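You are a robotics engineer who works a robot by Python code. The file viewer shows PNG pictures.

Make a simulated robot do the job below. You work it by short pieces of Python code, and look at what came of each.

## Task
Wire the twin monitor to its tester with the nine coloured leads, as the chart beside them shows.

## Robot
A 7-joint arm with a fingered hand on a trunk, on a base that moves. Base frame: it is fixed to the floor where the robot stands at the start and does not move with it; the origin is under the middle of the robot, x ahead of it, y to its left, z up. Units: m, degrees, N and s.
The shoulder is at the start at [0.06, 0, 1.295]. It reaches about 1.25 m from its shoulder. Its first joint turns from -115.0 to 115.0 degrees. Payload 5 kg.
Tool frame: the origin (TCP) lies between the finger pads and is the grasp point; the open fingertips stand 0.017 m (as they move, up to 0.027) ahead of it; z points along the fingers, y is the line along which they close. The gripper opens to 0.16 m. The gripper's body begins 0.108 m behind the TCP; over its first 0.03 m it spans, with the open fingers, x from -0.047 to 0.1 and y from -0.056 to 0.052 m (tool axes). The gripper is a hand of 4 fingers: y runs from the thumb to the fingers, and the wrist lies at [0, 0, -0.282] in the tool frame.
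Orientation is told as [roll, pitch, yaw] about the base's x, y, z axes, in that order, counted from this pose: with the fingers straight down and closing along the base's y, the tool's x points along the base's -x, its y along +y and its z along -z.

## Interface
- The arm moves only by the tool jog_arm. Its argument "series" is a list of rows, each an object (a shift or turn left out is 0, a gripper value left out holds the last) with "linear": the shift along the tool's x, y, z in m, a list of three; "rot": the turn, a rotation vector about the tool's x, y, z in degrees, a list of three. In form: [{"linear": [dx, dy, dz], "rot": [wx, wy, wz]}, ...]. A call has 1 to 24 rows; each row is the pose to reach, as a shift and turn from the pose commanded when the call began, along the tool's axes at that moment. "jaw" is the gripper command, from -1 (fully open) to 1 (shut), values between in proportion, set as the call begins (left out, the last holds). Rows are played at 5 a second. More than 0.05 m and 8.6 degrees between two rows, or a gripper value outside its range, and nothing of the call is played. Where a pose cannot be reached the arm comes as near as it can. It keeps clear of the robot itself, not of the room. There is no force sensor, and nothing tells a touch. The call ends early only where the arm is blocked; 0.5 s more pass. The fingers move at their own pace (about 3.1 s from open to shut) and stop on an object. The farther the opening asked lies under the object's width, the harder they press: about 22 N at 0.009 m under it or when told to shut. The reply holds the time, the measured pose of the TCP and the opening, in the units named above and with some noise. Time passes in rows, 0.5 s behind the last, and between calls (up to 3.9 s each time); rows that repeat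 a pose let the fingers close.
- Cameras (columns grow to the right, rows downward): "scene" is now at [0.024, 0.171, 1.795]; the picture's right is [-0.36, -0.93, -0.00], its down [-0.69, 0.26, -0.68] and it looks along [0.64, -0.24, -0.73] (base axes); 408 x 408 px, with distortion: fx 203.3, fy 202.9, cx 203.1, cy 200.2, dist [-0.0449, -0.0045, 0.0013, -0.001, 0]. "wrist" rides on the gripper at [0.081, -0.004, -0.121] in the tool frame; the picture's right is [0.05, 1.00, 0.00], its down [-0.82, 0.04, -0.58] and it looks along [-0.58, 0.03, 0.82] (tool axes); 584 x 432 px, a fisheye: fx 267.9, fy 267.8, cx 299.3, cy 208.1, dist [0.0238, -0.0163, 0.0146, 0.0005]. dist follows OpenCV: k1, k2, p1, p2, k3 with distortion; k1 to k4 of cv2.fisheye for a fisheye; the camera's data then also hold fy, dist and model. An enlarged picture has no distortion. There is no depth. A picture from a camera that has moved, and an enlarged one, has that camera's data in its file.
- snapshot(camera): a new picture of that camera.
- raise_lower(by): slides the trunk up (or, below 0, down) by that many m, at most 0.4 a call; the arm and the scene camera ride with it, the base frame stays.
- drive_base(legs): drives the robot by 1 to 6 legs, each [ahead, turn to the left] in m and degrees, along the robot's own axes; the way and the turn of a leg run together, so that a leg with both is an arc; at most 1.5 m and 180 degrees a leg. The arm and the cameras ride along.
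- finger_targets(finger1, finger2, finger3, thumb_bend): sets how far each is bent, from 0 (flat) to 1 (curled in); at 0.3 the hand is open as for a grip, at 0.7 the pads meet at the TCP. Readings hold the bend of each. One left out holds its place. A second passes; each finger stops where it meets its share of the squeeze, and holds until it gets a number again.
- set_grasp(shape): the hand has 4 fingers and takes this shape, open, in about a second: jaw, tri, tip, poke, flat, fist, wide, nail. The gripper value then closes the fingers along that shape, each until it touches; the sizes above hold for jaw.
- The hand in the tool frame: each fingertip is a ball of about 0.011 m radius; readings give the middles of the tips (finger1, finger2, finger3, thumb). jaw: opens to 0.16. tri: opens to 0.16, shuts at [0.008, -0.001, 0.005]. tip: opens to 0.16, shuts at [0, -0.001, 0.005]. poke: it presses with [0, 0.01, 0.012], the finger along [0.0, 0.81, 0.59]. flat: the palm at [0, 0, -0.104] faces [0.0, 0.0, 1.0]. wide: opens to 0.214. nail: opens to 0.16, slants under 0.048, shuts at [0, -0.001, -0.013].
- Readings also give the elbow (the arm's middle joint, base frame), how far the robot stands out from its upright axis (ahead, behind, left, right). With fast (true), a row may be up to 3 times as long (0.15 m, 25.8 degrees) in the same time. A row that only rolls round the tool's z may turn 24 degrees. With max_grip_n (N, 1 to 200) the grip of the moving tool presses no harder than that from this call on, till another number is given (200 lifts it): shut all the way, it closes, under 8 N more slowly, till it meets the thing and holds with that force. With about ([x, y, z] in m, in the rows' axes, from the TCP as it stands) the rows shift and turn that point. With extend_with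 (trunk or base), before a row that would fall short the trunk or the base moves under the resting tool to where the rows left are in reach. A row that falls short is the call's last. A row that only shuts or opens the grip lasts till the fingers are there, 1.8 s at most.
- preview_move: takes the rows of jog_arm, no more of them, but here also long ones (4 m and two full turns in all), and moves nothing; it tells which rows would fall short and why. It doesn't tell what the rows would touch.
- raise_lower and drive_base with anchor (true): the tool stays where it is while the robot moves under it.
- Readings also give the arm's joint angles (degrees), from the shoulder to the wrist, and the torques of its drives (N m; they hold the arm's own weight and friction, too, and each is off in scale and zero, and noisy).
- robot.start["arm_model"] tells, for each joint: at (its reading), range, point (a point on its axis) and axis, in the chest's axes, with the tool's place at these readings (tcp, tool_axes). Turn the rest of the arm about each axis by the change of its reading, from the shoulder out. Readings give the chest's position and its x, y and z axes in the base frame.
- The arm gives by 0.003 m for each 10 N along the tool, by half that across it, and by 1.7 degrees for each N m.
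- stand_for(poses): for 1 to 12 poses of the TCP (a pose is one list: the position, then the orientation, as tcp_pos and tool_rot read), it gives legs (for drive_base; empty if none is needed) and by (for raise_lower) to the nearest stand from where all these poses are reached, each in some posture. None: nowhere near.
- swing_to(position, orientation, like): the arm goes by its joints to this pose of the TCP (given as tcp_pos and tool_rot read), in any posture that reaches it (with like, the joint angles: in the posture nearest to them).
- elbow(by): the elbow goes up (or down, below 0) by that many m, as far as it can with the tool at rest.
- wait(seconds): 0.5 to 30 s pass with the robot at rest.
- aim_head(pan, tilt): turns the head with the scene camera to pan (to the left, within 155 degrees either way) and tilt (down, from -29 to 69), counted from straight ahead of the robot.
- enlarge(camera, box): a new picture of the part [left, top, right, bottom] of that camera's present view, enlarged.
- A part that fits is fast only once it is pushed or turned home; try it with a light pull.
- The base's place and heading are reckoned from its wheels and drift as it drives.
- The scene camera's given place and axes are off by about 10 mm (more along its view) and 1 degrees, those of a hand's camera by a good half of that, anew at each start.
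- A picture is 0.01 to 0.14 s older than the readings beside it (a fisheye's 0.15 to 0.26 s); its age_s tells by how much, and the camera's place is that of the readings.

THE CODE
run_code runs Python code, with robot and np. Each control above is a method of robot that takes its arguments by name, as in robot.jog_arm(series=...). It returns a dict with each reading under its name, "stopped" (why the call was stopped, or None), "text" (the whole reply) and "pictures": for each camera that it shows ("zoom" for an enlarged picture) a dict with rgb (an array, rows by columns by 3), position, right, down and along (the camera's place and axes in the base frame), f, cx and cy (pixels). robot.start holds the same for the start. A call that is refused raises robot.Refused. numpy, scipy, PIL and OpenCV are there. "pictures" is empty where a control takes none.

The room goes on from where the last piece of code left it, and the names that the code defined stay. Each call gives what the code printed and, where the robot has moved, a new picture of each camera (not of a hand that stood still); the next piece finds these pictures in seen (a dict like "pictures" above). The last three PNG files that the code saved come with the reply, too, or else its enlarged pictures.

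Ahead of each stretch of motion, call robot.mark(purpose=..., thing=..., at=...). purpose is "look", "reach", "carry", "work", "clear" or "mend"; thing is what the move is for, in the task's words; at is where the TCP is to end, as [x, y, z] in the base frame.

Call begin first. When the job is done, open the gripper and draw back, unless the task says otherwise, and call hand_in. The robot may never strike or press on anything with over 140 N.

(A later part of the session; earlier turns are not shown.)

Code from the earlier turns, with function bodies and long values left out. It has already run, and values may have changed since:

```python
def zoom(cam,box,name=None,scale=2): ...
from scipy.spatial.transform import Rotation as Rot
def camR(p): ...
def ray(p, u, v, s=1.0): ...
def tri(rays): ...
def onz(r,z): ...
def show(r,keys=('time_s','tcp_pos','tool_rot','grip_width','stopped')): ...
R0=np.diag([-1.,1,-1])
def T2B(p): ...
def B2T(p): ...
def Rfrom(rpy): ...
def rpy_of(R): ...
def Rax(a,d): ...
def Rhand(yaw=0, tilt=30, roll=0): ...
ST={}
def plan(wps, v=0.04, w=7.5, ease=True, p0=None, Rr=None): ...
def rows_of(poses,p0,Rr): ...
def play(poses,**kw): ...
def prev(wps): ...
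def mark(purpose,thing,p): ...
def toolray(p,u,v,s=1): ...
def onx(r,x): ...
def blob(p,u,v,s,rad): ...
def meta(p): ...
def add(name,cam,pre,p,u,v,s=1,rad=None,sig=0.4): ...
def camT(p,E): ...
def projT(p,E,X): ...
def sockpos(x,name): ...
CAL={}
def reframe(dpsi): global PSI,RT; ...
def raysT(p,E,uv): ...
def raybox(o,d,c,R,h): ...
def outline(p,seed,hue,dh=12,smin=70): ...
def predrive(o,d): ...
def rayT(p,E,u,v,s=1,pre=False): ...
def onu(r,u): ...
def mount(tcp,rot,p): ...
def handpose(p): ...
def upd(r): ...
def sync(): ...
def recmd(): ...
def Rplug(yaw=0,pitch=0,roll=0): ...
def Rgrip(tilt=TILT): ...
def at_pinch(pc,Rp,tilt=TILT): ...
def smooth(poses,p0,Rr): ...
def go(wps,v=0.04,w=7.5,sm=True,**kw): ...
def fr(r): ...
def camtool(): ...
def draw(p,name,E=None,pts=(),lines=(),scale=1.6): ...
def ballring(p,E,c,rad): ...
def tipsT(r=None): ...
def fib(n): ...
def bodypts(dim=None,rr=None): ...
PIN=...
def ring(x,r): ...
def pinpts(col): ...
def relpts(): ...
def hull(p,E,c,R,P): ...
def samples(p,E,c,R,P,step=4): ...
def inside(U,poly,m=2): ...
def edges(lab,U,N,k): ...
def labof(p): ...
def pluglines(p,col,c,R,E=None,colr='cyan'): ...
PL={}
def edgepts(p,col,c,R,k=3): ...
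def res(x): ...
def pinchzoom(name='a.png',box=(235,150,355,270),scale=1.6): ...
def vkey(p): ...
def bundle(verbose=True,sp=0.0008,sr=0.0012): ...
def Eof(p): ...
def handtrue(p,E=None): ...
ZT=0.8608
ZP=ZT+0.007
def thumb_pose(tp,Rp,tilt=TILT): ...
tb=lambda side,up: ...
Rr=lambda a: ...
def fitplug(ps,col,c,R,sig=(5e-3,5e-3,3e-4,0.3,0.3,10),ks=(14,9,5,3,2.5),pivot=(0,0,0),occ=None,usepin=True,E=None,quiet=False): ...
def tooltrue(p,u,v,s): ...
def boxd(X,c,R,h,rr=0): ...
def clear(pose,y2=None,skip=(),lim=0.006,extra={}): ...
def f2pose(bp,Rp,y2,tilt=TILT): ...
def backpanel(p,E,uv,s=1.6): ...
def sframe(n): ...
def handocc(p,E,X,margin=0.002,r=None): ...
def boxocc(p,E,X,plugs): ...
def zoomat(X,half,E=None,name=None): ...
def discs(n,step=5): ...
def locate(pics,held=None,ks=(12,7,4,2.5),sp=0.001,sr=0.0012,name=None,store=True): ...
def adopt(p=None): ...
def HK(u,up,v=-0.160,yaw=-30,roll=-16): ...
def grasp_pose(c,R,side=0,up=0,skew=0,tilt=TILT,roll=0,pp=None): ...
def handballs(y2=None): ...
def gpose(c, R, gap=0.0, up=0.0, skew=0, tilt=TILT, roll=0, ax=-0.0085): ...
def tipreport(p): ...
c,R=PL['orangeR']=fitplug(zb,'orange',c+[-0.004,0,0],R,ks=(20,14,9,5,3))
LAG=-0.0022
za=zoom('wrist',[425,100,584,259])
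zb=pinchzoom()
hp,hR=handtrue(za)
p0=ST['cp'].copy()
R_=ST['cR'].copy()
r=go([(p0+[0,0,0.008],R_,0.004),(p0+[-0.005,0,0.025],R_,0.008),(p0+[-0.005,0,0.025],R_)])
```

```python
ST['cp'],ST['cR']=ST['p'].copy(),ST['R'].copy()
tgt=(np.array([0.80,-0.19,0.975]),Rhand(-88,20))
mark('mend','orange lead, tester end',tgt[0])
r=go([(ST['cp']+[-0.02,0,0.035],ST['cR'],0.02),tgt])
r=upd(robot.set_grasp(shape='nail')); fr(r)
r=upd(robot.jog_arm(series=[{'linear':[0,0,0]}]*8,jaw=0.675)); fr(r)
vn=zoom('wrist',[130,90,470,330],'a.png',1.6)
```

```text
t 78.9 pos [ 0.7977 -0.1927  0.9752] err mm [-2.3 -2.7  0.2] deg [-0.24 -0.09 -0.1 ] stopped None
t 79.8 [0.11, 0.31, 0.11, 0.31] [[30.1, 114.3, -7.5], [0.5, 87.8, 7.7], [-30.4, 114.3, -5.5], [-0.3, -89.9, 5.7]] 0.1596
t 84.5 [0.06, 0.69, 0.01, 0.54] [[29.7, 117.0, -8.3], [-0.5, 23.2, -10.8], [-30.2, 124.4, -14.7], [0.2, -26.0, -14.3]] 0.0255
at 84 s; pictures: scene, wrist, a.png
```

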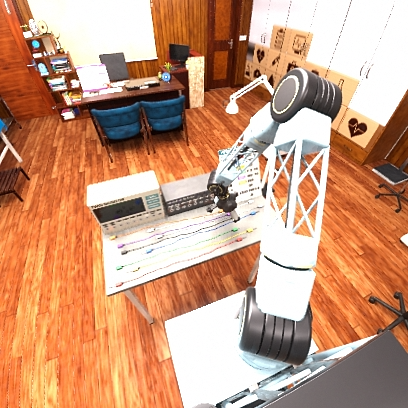

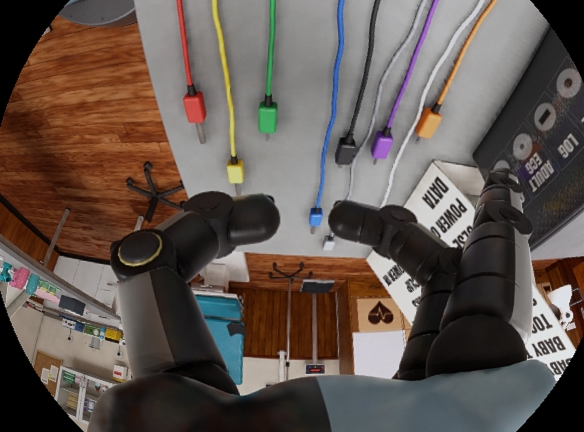

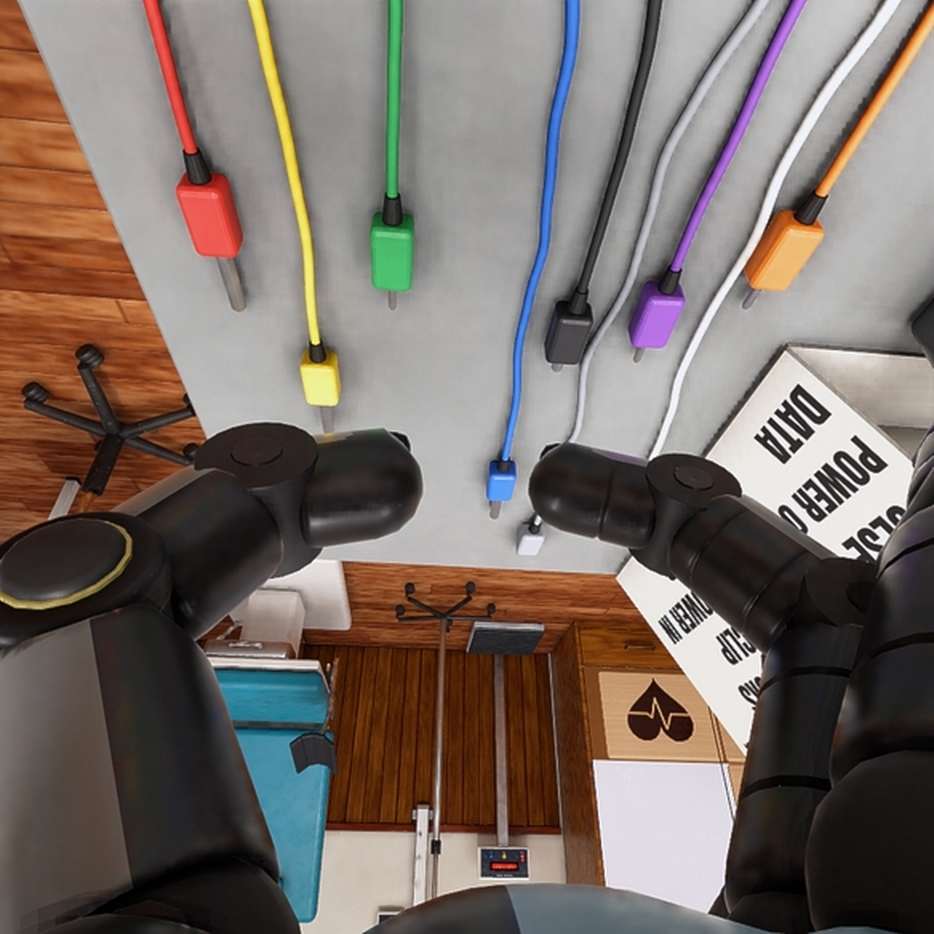

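```python
vn2=zoom('wrist',[235,150,375,290],'a.png',1.6)
hp,hR=handpose(vn2); ft=np.array(r['fingertips'])
draw(vn2,'a.png',lines=[(ballring(vn2,CAL['Ew'],hp+hR@ft[1],0.011),'red'),(ballring(vn2,CAL['Ew'],hp+hR@ft[3],0.013),'red')])
for nm,uv,x in [('thumb IP',(256,451),0.015),('thumb MCP',(62,562),0.018),('f2 DIP',(695,478),0.0125),('f2 PIP',(857,595),0.013)]:
    print(nm,onx(tooltrue(vn,*uv,1.6),x))
zs=zoom('scene',[190,170,258,238],'b.png',2.3)
```

```text
thumb IP [ 0.015  -0.047  -0.0247]
thumb MCP [ 0.018  -0.0656 -0.0609]
f2 DIP [ 0.0125  0.0462 -0.0237]
f2 PIP [ 0.013   0.0631 -0.057 ]
at 84 s; pictures: a.png, b.png
```

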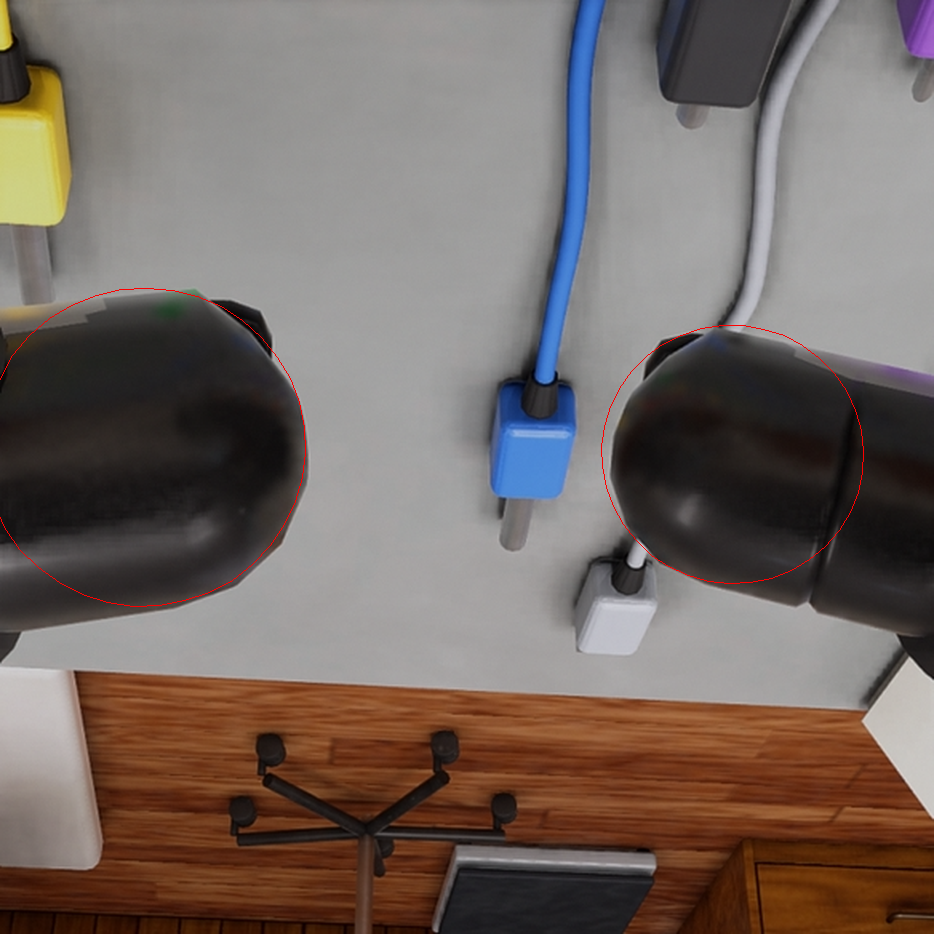

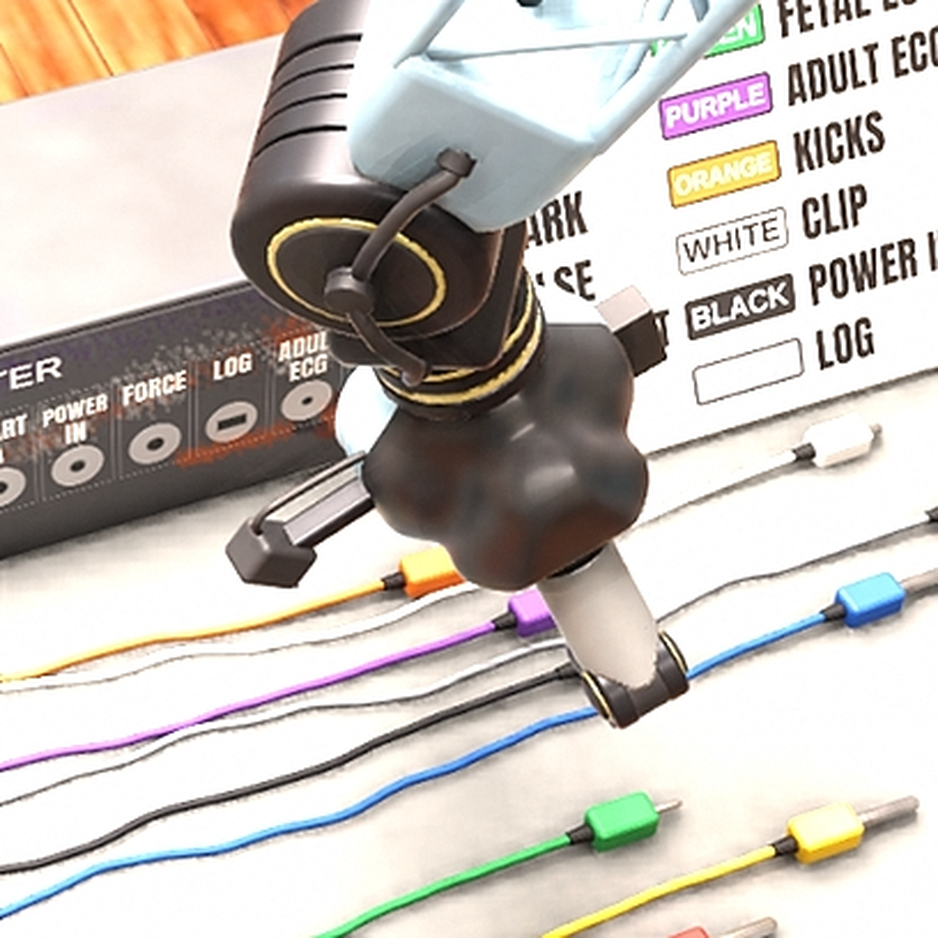

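```python
r=upd(robot.finger_targets(finger1=1.0,finger3=1.0)); fr(r)
THUMB=np.array([0,-0.026,-0.014]); BETA=-1.0; TILT=32
def Rgrip(tilt=None): return Rax('y',-(TILT if tilt is None else tilt))@R0@Rax('x',BETA)
def gpose(c,R,gap=0.0,up=0.0,skew=0,tilt=None,roll=0,ax=-0.0085):
    Rp=R@Rax('z',skew); Rh=Rp@Rax('x',roll)@Rgrip(tilt)
    t=c+R@np.array([ax,0,0])+Rp@np.array([0,-0.021-gap,0]); t[2]=ZT+0.013+up
    return t-Rh@THUMB,Rh
c=np.array([0.8648,-0.438,ZP]); R=Rplug(-90)
ST['cp'],ST['cR']=ST['p'].copy(),ST['R'].copy()
hov=gpose(c,R,0.004,0.065)
mid=(hov[0]+[-0.06,0.02,0.02],hov[1])
mark('reach','grey lead, tester end',hov[0])
r=go([mid+(0.02,),hov+(0.012,),hov]); fr(r)
r=upd(robot.wait(seconds=3.5)); fr(r)
zb=zoom('wrist',[220,40,380,200],'a.png',1.6)
```

```text
t 85.8 [0.32, 0.69, 0.32, 0.54] [[30.4, 85.4, 10.0], [-0.5, 23.2, -10.8], [-29.5, 84.8, 8.8], [0.2, -26.0, -14.3]] 0.1018
t 90.3 pos [ 0.8671 -0.434   0.9266] err mm [ 1.1  2.7 -0.7] deg [0.24 0.03 0.05] stopped None
t 90.3 [0.87, 0.69, 0.89, 0.5] [[30.1, -23.6, -19.2], [-0.5, 23.2, -10.8], [-29.5, -24.9, -26.0], [0.2, -26.0, -14.3]] 0.0159
t 93.8 [1.0, 0.69, 1.0, 0.55] [[30.3, -24.5, -51.7], [-0.5, 23.2, -10.8], [-30.3, -24.9, -52.0], [0.2, -26.0, -14.3]] 0.0337
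at 94 s; pictures: scene, wrist, a.png
```

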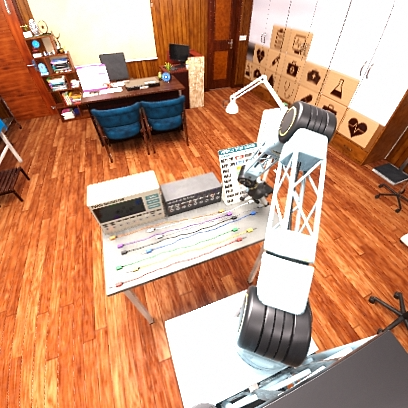

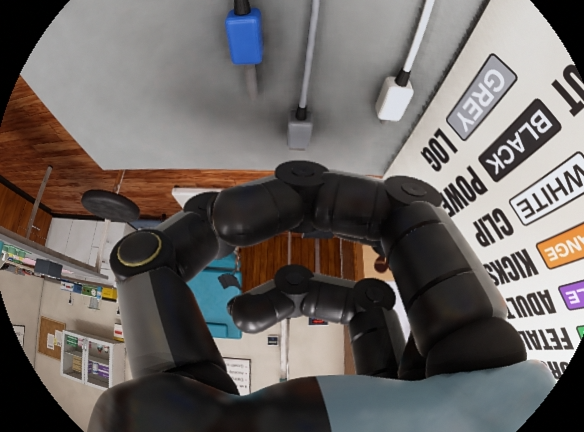

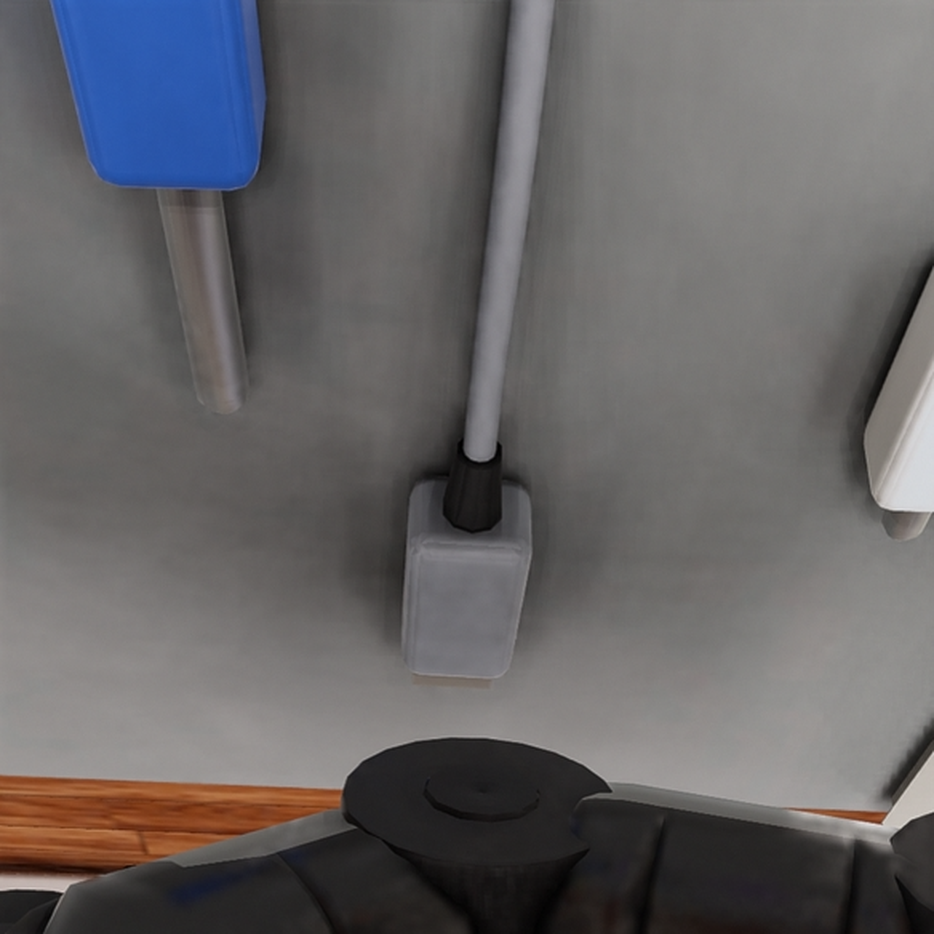

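```python
sync()
zw=zoom('wrist',[215,0,425,210])
PIN['grey']=(0.009,0.012)
c,R=PL['greyR']=fitplug(zb,'grey',onz(rayT(zb,Eof(zb),467,578,1.6),ZP),Rplug(-90),sig=(5e-3,5e-3,1e-3,0.3,0.3,10),usepin=False)
PL['blueR']=fitplug(zw,'blue',np.array([0.8316,-0.365,ZP]),Rplug(-90),sig=(5e-3,5e-3,1e-3,0.3,0.3,10),ks=(20,14,9,5,3))
PL['whiteR']=fitplug(zw,'white',onz(rayT(ST['pic'],CAL['Ew'],395,98),ZP),Rplug(-90),sig=(5e-3,5e-3,1e-3,0.3,0.3,10))
draw(zw,'a.png',lines=sum([pluglines(zw,k,*PL[k+'R']) for k in('grey','blue','white')],[]))
def handballs(y2=None):
    y2=ST['r']['fingertips'][1][1] if y2 is None else y2
    B=np.array([0.045,-0.108]); F=np.array([[0.0232,-0.0108],[0.0462,-0.0237],[0.0631,-0.057]])
    a=np.arcsin((F[0,0]-B[0])/np.linalg.norm(F[0]-B))-np.arcsin((y2-B[0])/np.linalg.norm(F[0]-B))
    F=(F-B)@np.array([[np.cos(a),np.sin(a)],[-np.sin(a),np.cos(a)]])+B
    ch={'th':[(0,-0.026,-0.014,0.013),(0,-0.047,-0.0247,0.0135),(0,-0.0656,-0.061,0.018),(0,-0.045,-0.11,0.018)],
        'f2':[(0,*F[0],0.011),(0,*F[1],0.0125),(0,*F[2],0.0145),(0,*B,0.0145)]}
    for k,x in (('f1',0.03),('f3',-0.03)): ch[k]=[(x,-0.025,-0.052,0.011),(x,-0.0045,-0.039,0.0125),(x,0.0345,-0.050,0.0145),(x,*B,0.0145)]
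    N=[];P=[]
    for k,c_ in ch.items():
        c_=np.array(c_)
        for i in range(3):
            for t in np.linspace(0,1,9)[:-1]: N.append('%s.%d'%(k,i)); P.append(c_[i]+(c_[i+1]-c_[i])*t)
    for x in(-0.04,0,0.04):
        for y in(-0.047,0,0.047):
            for z in(-0.114,-0.157): N.append('palm');P.append([x,y,z,0.011])
    for y in(-0.02,0.005):
        for z in(-0.118,-0.135): N.append('cam');P.append([0.093,y,z,0.01])
    for z in(-0.2,-0.24,-0.282): N.append('wrist');P.append([0,0,z,0.05])
    return N,np.array(P)
print(clear(gpose(c,R,0.004,0),lim=0.01))
```

```text
grey c [ 0.8643 -0.4389  0.8677] ypr [-90.72   0.03  -0.02] dx [ 1.2  -0.46 -0.08 -0.02  0.03 -0.72] sd [0.76 0.07 0.59 0.29 0.3  0.46] med 0.11 inl 0.94 n 109
blue c [ 0.8325 -0.3665  0.8676] ypr [-87.54  -0.02  -0.07] dx [ 1.47  0.88 -0.16 -0.07 -0.02  2.46] sd [0.22 0.08 0.36 0.29 0.3  0.29] med 0.21 inl 0.93 n 213
white c [ 0.9193 -0.401   0.8679] ypr [-88.65   0.02  -0.02] dx [ 1.15 -0.63  0.15 -0.02  0.02  1.35] sd [0.51 0.31 0.54 0.3  0.29 0.6 ] med 0.18 inl 0.95 n 110
['table-f2.0 -0.0', 'greyR-th.0 4.1', 'blueR-f1.0 5.5', 'whiteR-f2.1 2.1']
at 94 s; pictures: a.png
```

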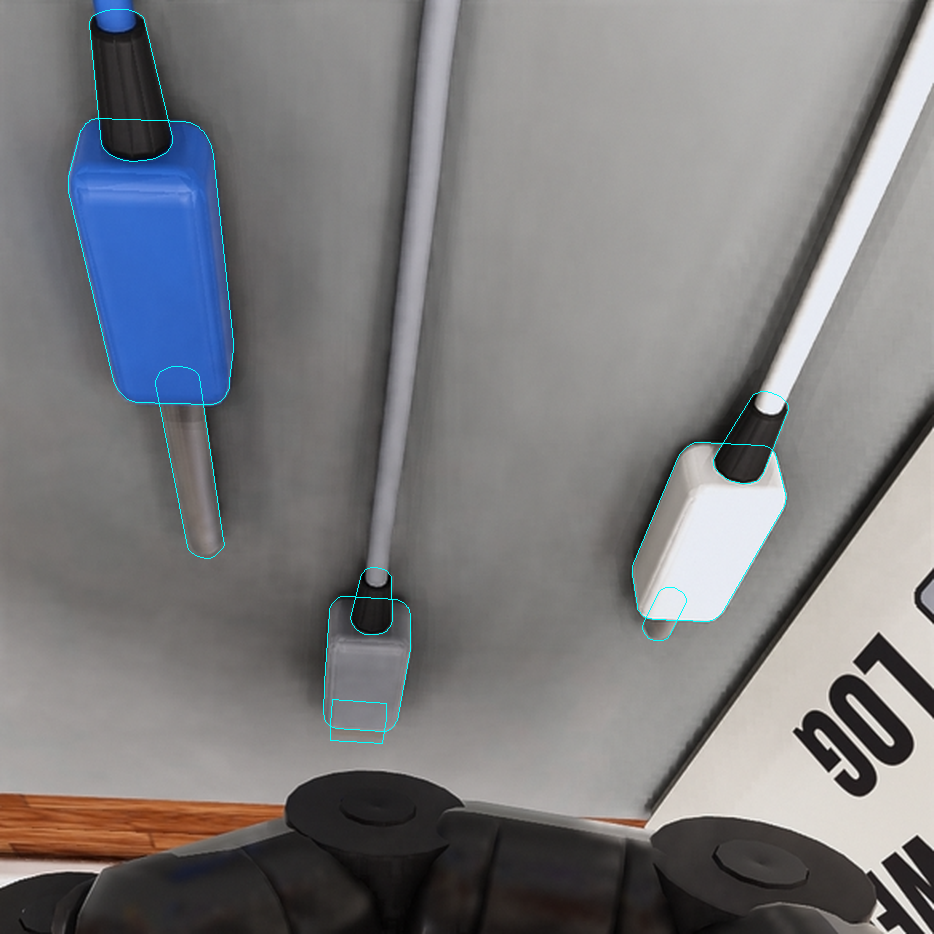

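```python
ST['cp'],ST['cR']=ST['p'].copy(),ST['R'].copy()
mark('reach','grey lead, tester end',gpose(c,R,0.0045,0)[0])
r=go([gpose(c,R,0.0045,0.016)+(0.018,),gpose(c,R,0.0045,0.004+LAG)+(0.007,),gpose(c,R,0.0045,0.004+LAG)]); print(r['joint torques'])
win=lambda name=None: zoom('wrist',[255,205,335,285],name,1.6)
z0=win(); draw(z0,'a.png',lines=pluglines(z0,'grey',c,R))
r=go([gpose(c,R,0.0045,0.0003+LAG)+(0.002,),gpose(c,R,0.0045,0.0003+LAG)]); print(r['joint torques']); fr(r)
z0=win(); draw(z0,'b.png',lines=pluglines(z0,'grey',c,R))
```

```text
t 95.8 pos [ 0.8661 -0.4396  0.8633] err mm [ 1.  -2.  -0.8] deg [-0.26  0.09  0.22] stopped None
[-0.27, -44.73, 1.48, -9.54, -0.32, -0.15, 0.23]
t 96.7 pos [ 0.8663 -0.4381  0.861 ] err mm [ 1.2 -0.5  0.6] deg [-0.26  0.12  0.16] stopped None
[-0.69, -42.38, 1.62, -8.48, 0.01, 0.17, 0.28]
t 96.7 [1.0, 0.69, 1.0, 0.56] [[30.3, -24.5, -51.7], [0.3, 22.8, -12.4], [-30.3, -24.9, -52.0], [-0.5, -26.1, -13.4]] 0.0339
at 97 s; pictures: scene, wrist, a.png, b.png
```

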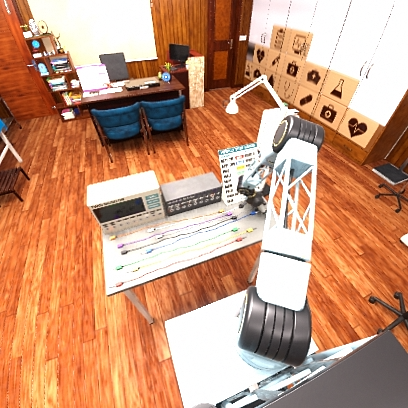

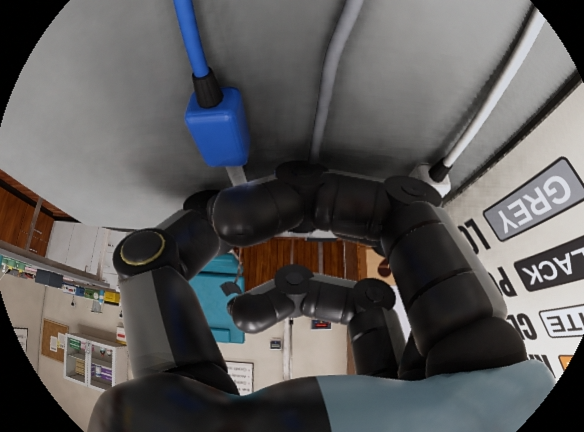

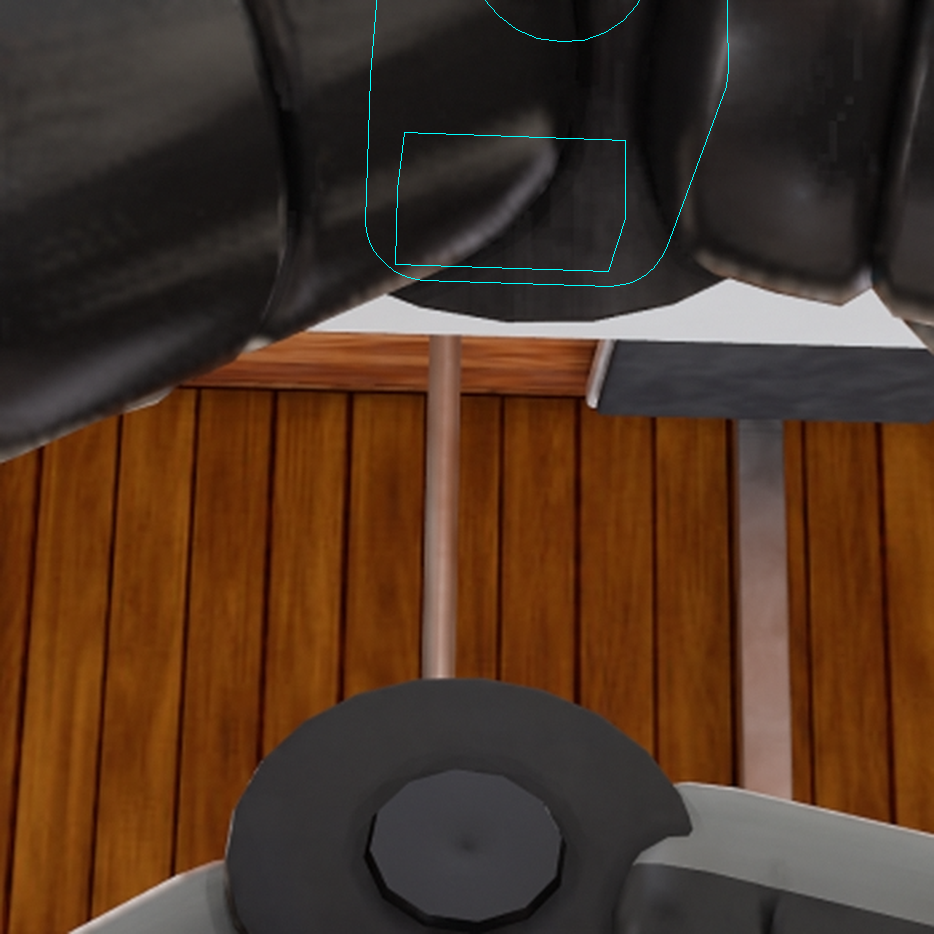

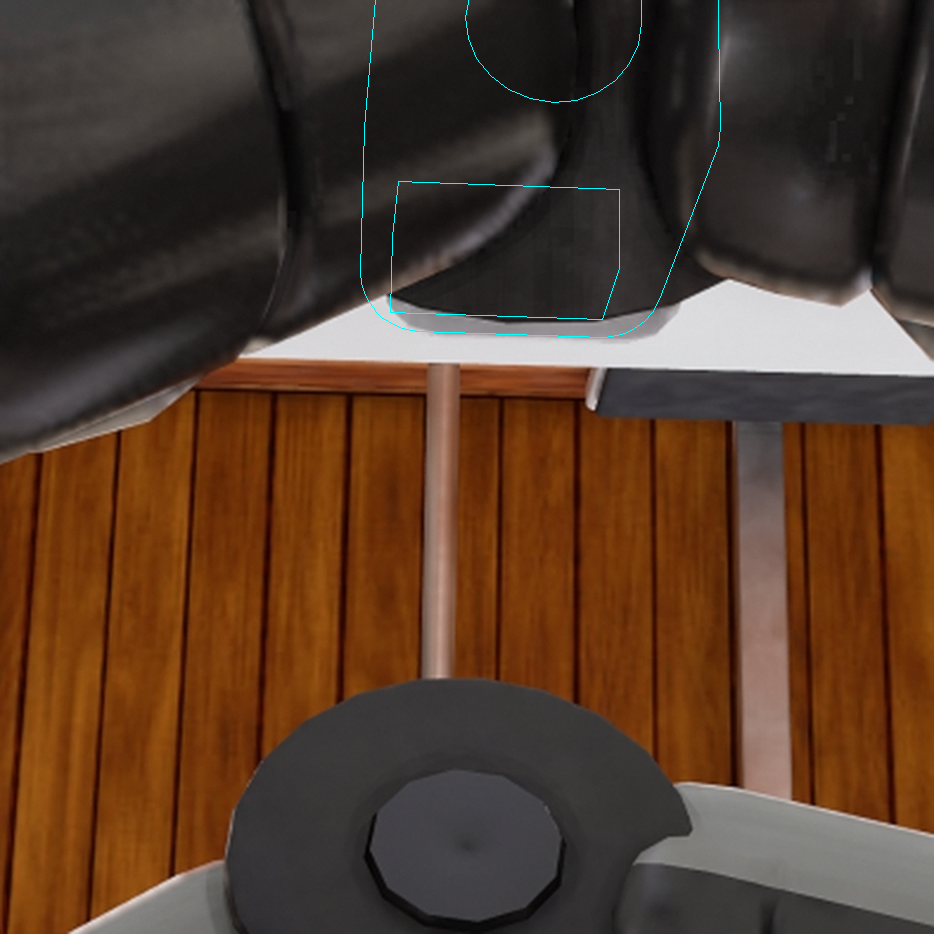

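```python
r=upd(robot.finger_targets(finger2=0.73,thumb_bend=0.61)); fr(r); print(r['joint torques'])
z0=win('a.png')
r=upd(robot.wait(seconds=0.6)); fr(r)
z0=win('b.png')
```

```text
t 98.0 [1.0, 0.71, 1.0, 0.62] [[30.3, -24.5, -51.7], [0.2, 17.1, -8.1], [-30.3, -24.9, -52.0], [-0.1, -16.7, -11.9]] 0.0367
[1.81, -35.49, -1.1, -5.54, 0.51, -0.06, 0.19]
t 98.7 [1.0, 0.71, 1.0, 0.61] [[30.3, -24.5, -51.7], [0.3, 16.6, -5.3], [-30.3, -24.9, -52.0], [-0.5, -16.9, -11.0]] 0.0369
at 99 s; pictures: scene, wrist, a.png, b.png
```

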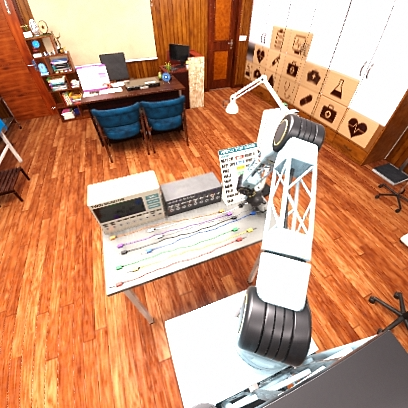

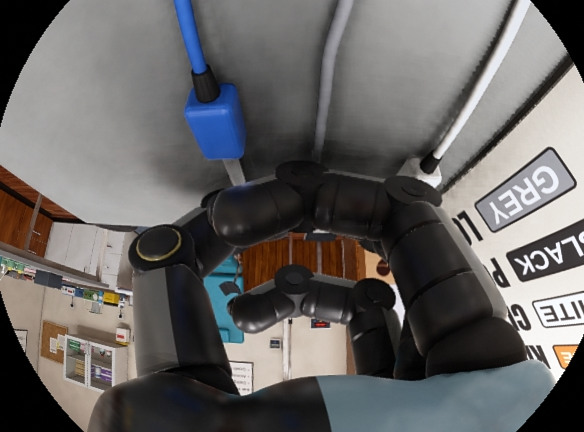

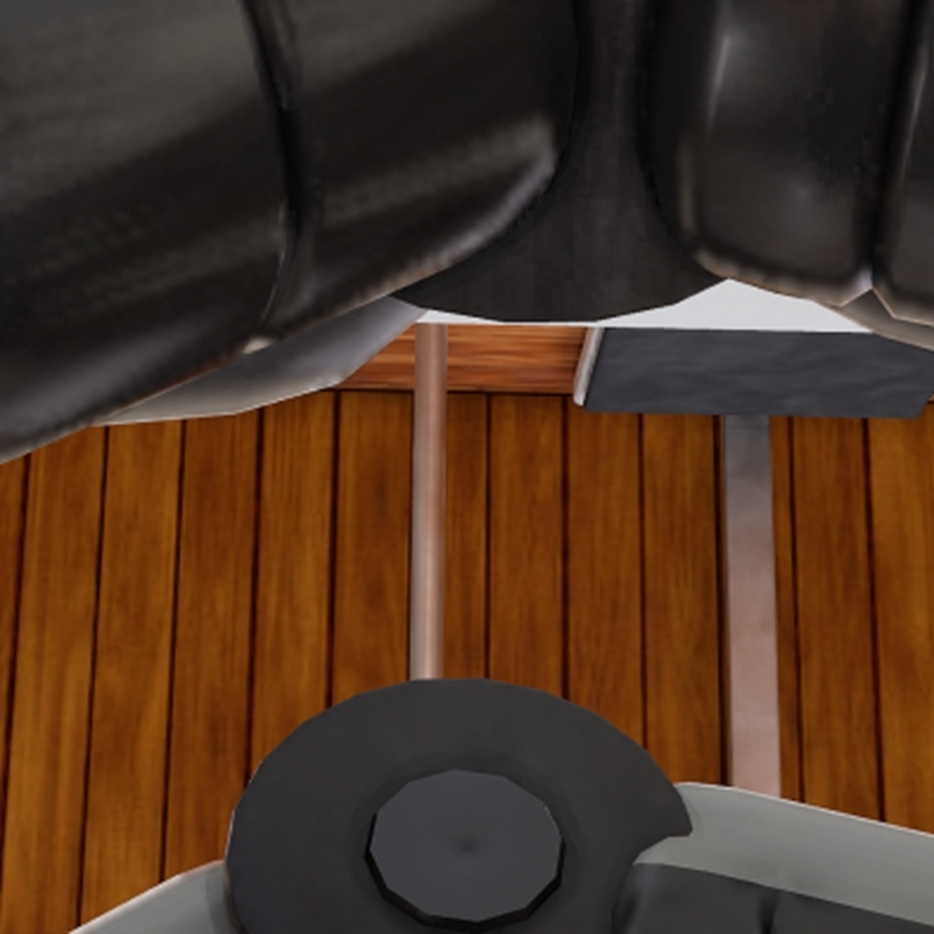

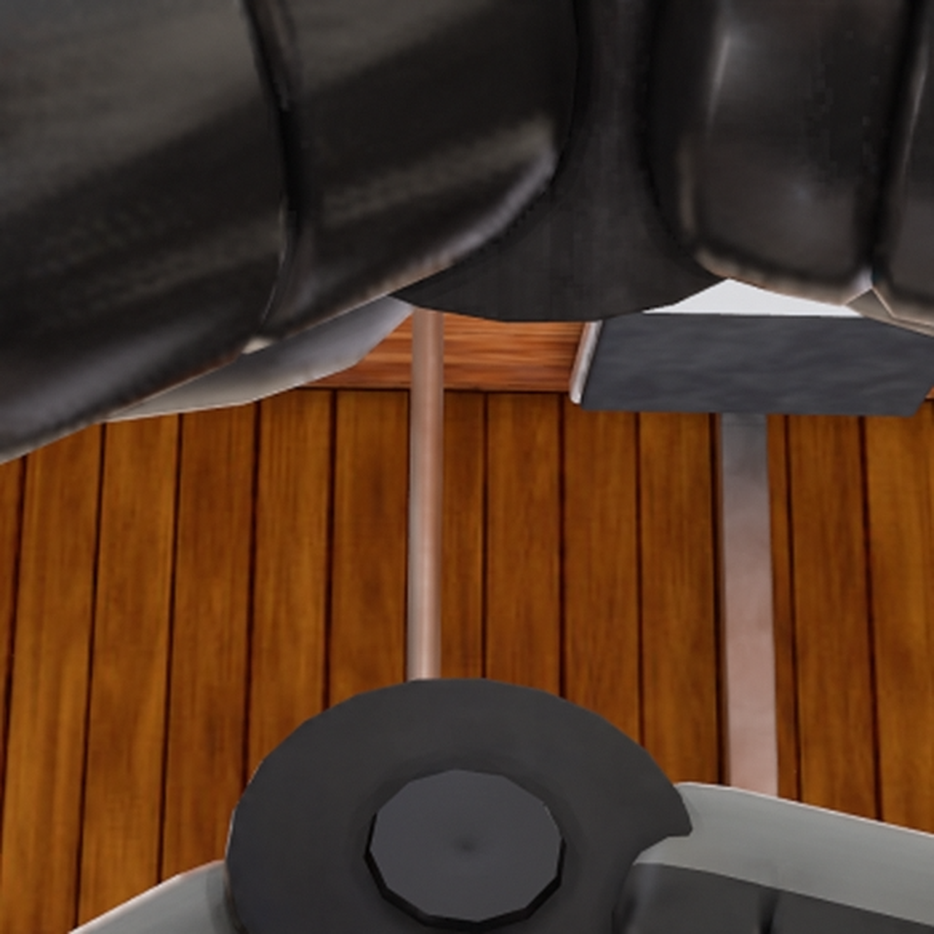

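```python
mark('mend','grey lead, tester end',ST['cp']+[0,0,0.07])
r=go([(ST['cp']+[0,0,0.025],ST['cR'],0.008),(ST['cp']+[-0.03,0,0.075],ST['cR'],0.02)]); fr(r)
z0=zoom('wrist',[200,60,420,280],'a.png',1.6)
```

```text
t 100.8 pos [ 0.837  -0.4373  0.9359] err mm [2.  0.3 0.5] deg [-0.27  0.02  0.22] stopped None
t 100.8 [1.0, 0.67, 1.0, 0.63] [[30.3, -24.5, -51.7], [0.5, 17.8, 2.9], [-30.3, -24.9, -52.0], [-0.7, -15.8, -11.8]] 0.0369
at 101 s; pictures: scene, wrist, a.png
```

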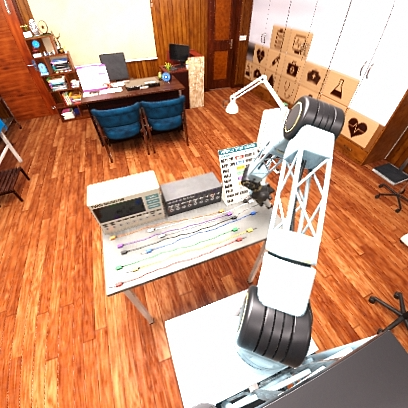

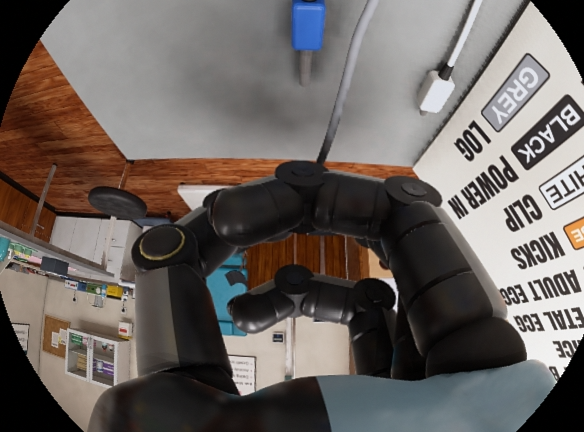

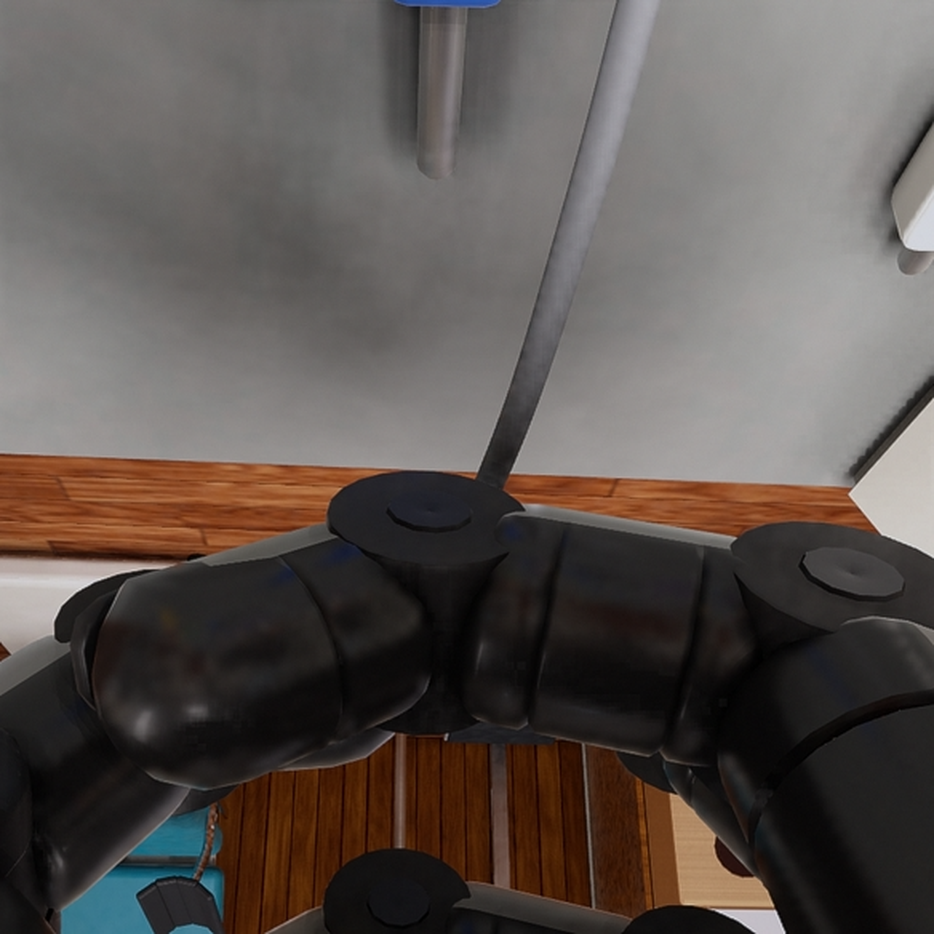

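```python
r=upd(robot.finger_targets(finger1=0.86)); fr(r)
r=upd(robot.wait(seconds=2.0)); fr(r)
z0=zoom('wrist',[240,160,360,280],'a.png',1.6)
zs=zoom('scene',[215,165,283,233],'b.png',2.3)
```

```text
t 101.9 [0.92, 0.67, 1.0, 0.63] [[30.8, -19.9, -36.9], [0.5, 17.8, 2.9], [-30.3, -24.9, -52.0], [-0.7, -15.8, -11.8]] 0.025
t 103.9 [0.92, 0.67, 1.0, 0.62] [[30.8, -19.9, -36.9], [0.5, 17.8, 2.9], [-30.3, -24.9, -52.0], [-0.7, -15.8, -11.8]] 0.0255
at 104 s; pictures: scene, wrist, a.png, b.png
```

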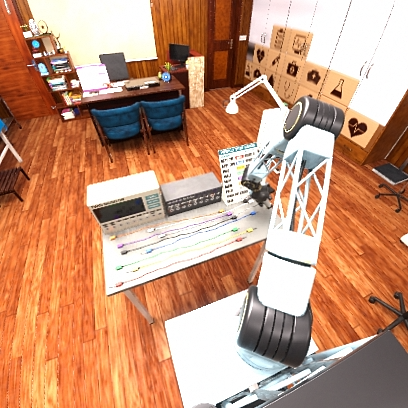

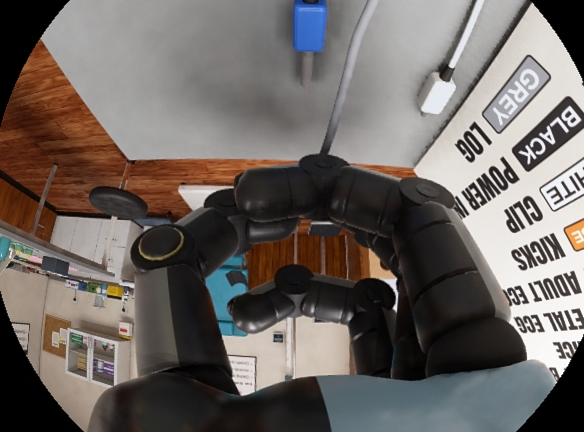

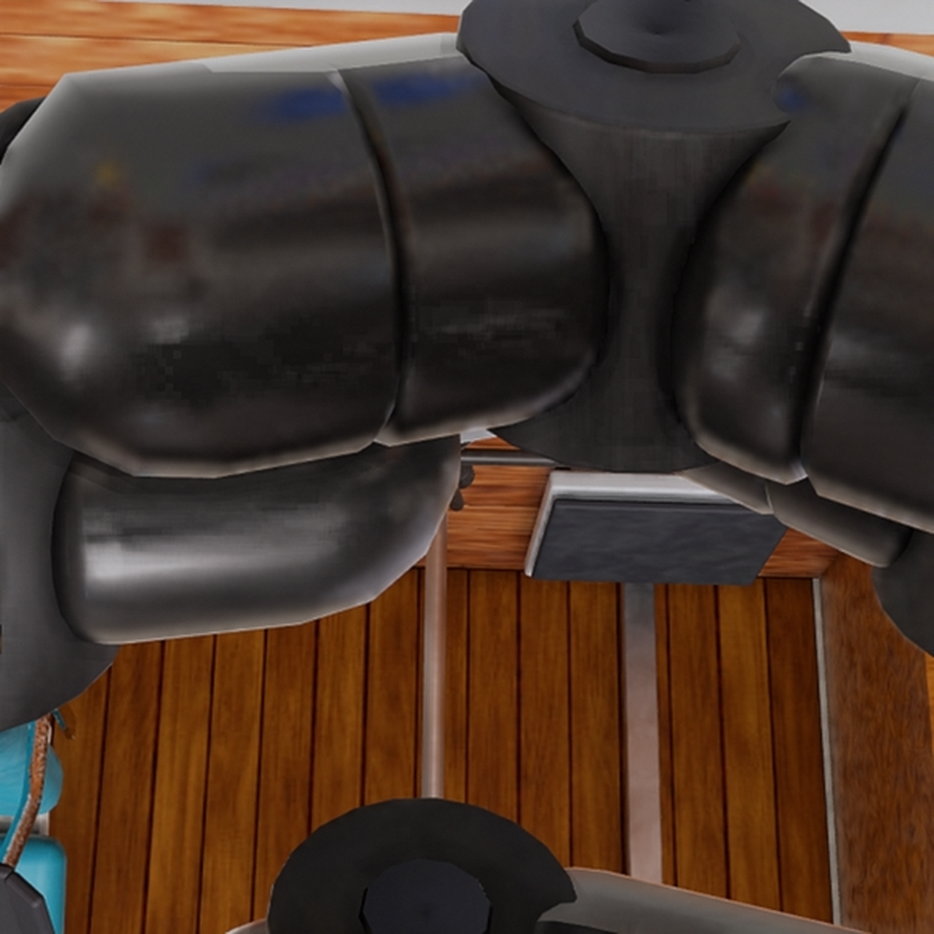

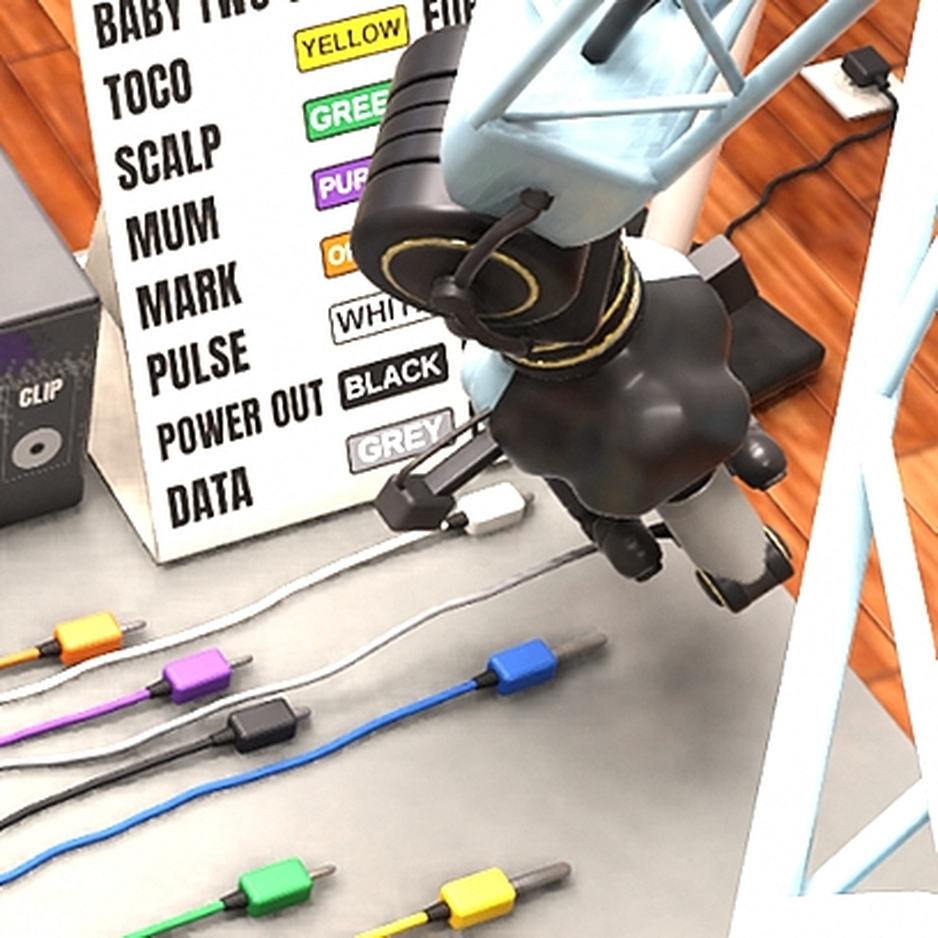

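```python
r=upd(robot.finger_targets(finger1=0.55)); fr(r)
r=upd(robot.wait(seconds=1.0)); fr(r)
z0=zoom('wrist',[240,140,360,260],'a.png',1.6)
```

```text
t 105.1 [0.79, 0.67, 1.0, 0.62] [[30.1, -1.3, -17.1], [0.5, 17.8, 2.9], [-30.3, -24.9, -52.0], [0.2, -15.0, -12.0]] 0.0188
t 106.2 [0.79, 0.67, 1.0, 0.63] [[30.1, -0.1, -15.7], [0.5, 17.8, 2.9], [-30.3, -24.9, -52.0], [0.2, -15.0, -12.0]] 0.019
at 106 s; pictures: scene, wrist, a.png
```

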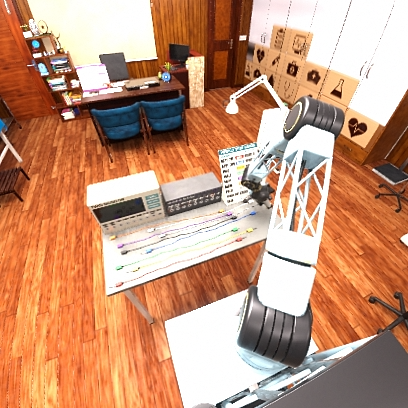

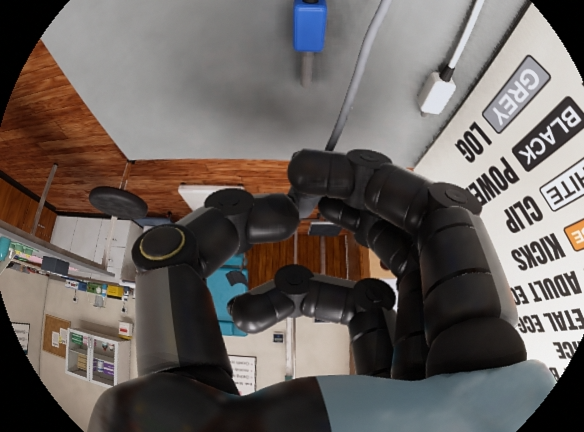

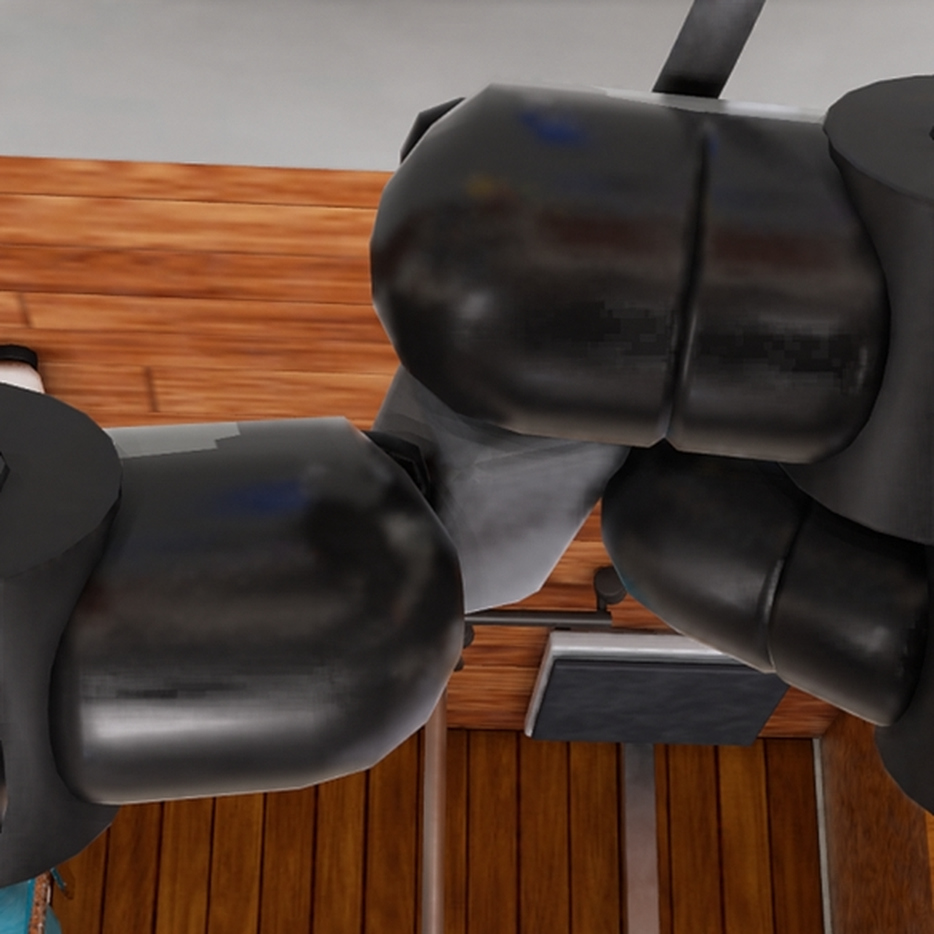

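```python
ST['cp'],ST['cR']=ST['p'].copy(),ST['R'].copy()
dn=gpose(c,R,0.0045,0.0175,tilt=22)
mark('mend','grey lead, tester end',dn[0])
r=upd(robot.finger_targets(finger1=1.0)); fr(r)
r=go([gpose(c,R,0.0045,0.05,tilt=22)+(0.008,),dn+(0.006,),dn]); fr(r); print(r['joint torques'])
r=upd(robot.finger_targets(thumb_bend=0.5)); fr(r)
aw=gpose(c+[-0.06,0,0],R,0.004,0.085)
r=go([(dn[0]+[0,0,0.03],dn[1],0.012),aw],v=0.025); fr(r)
r=upd(robot.jog_arm(series=[{'linear':[0,0,0]}],jaw=0.70)); fr(r)
```

```text
t 107.5 [0.91, 0.67, 1.0, 0.63] [[30.0, -19.7, -36.0], [0.5, 17.8, 2.9], [-30.3, -24.9, -52.0], [0.6, -15.7, -12.8]] 0.0238
t 110.5 pos [ 0.8634 -0.4359  0.878 ] err mm [-1.7 -0.4 -0.8] deg [-0.06 -0.2  -0.03] stopped None
t 110.5 [0.91, 0.67, 1.0, 0.62] [[30.0, -19.7, -36.0], [0.5, 17.8, 2.9], [-30.3, -24.9, -52.0], [0.0, -14.4, -11.8]] 0.0239
[-0.97, -45.03, 4.57, -9.27, -0.2, 0.29, 0.16]
t 111.6 [1.0, 0.67, 1.0, 0.45] [[29.7, -24.9, -52.5], [0.5, 17.8, 2.9], [-30.3, -24.9, -52.0], [0.7, -40.4, -3.1]] 0.0449
t 113.6 pos [ 0.8017 -0.4384  0.9444] err mm [-3.8 -0.8 -2.9] deg [ 0.02 -0.33 -0.23] stopped None
t 113.6 [1.0, 0.67, 1.0, 0.45] [[30.8, -24.9, -52.5], [0.5, 17.8, 2.9], [-30.3, -24.9, -52.0], [0.7, -40.4, -3.1]] 0.0451
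t 115.5 [0.02, 0.7, 0.01, 0.54] [[29.5, 124.0, -15.9], [0.0, 20.9, -10.9], [-29.6, 123.6, -13.6], [0.5, -25.9, -13.9]] 0.0236
at 116 s; pictures: scene, wrist
```

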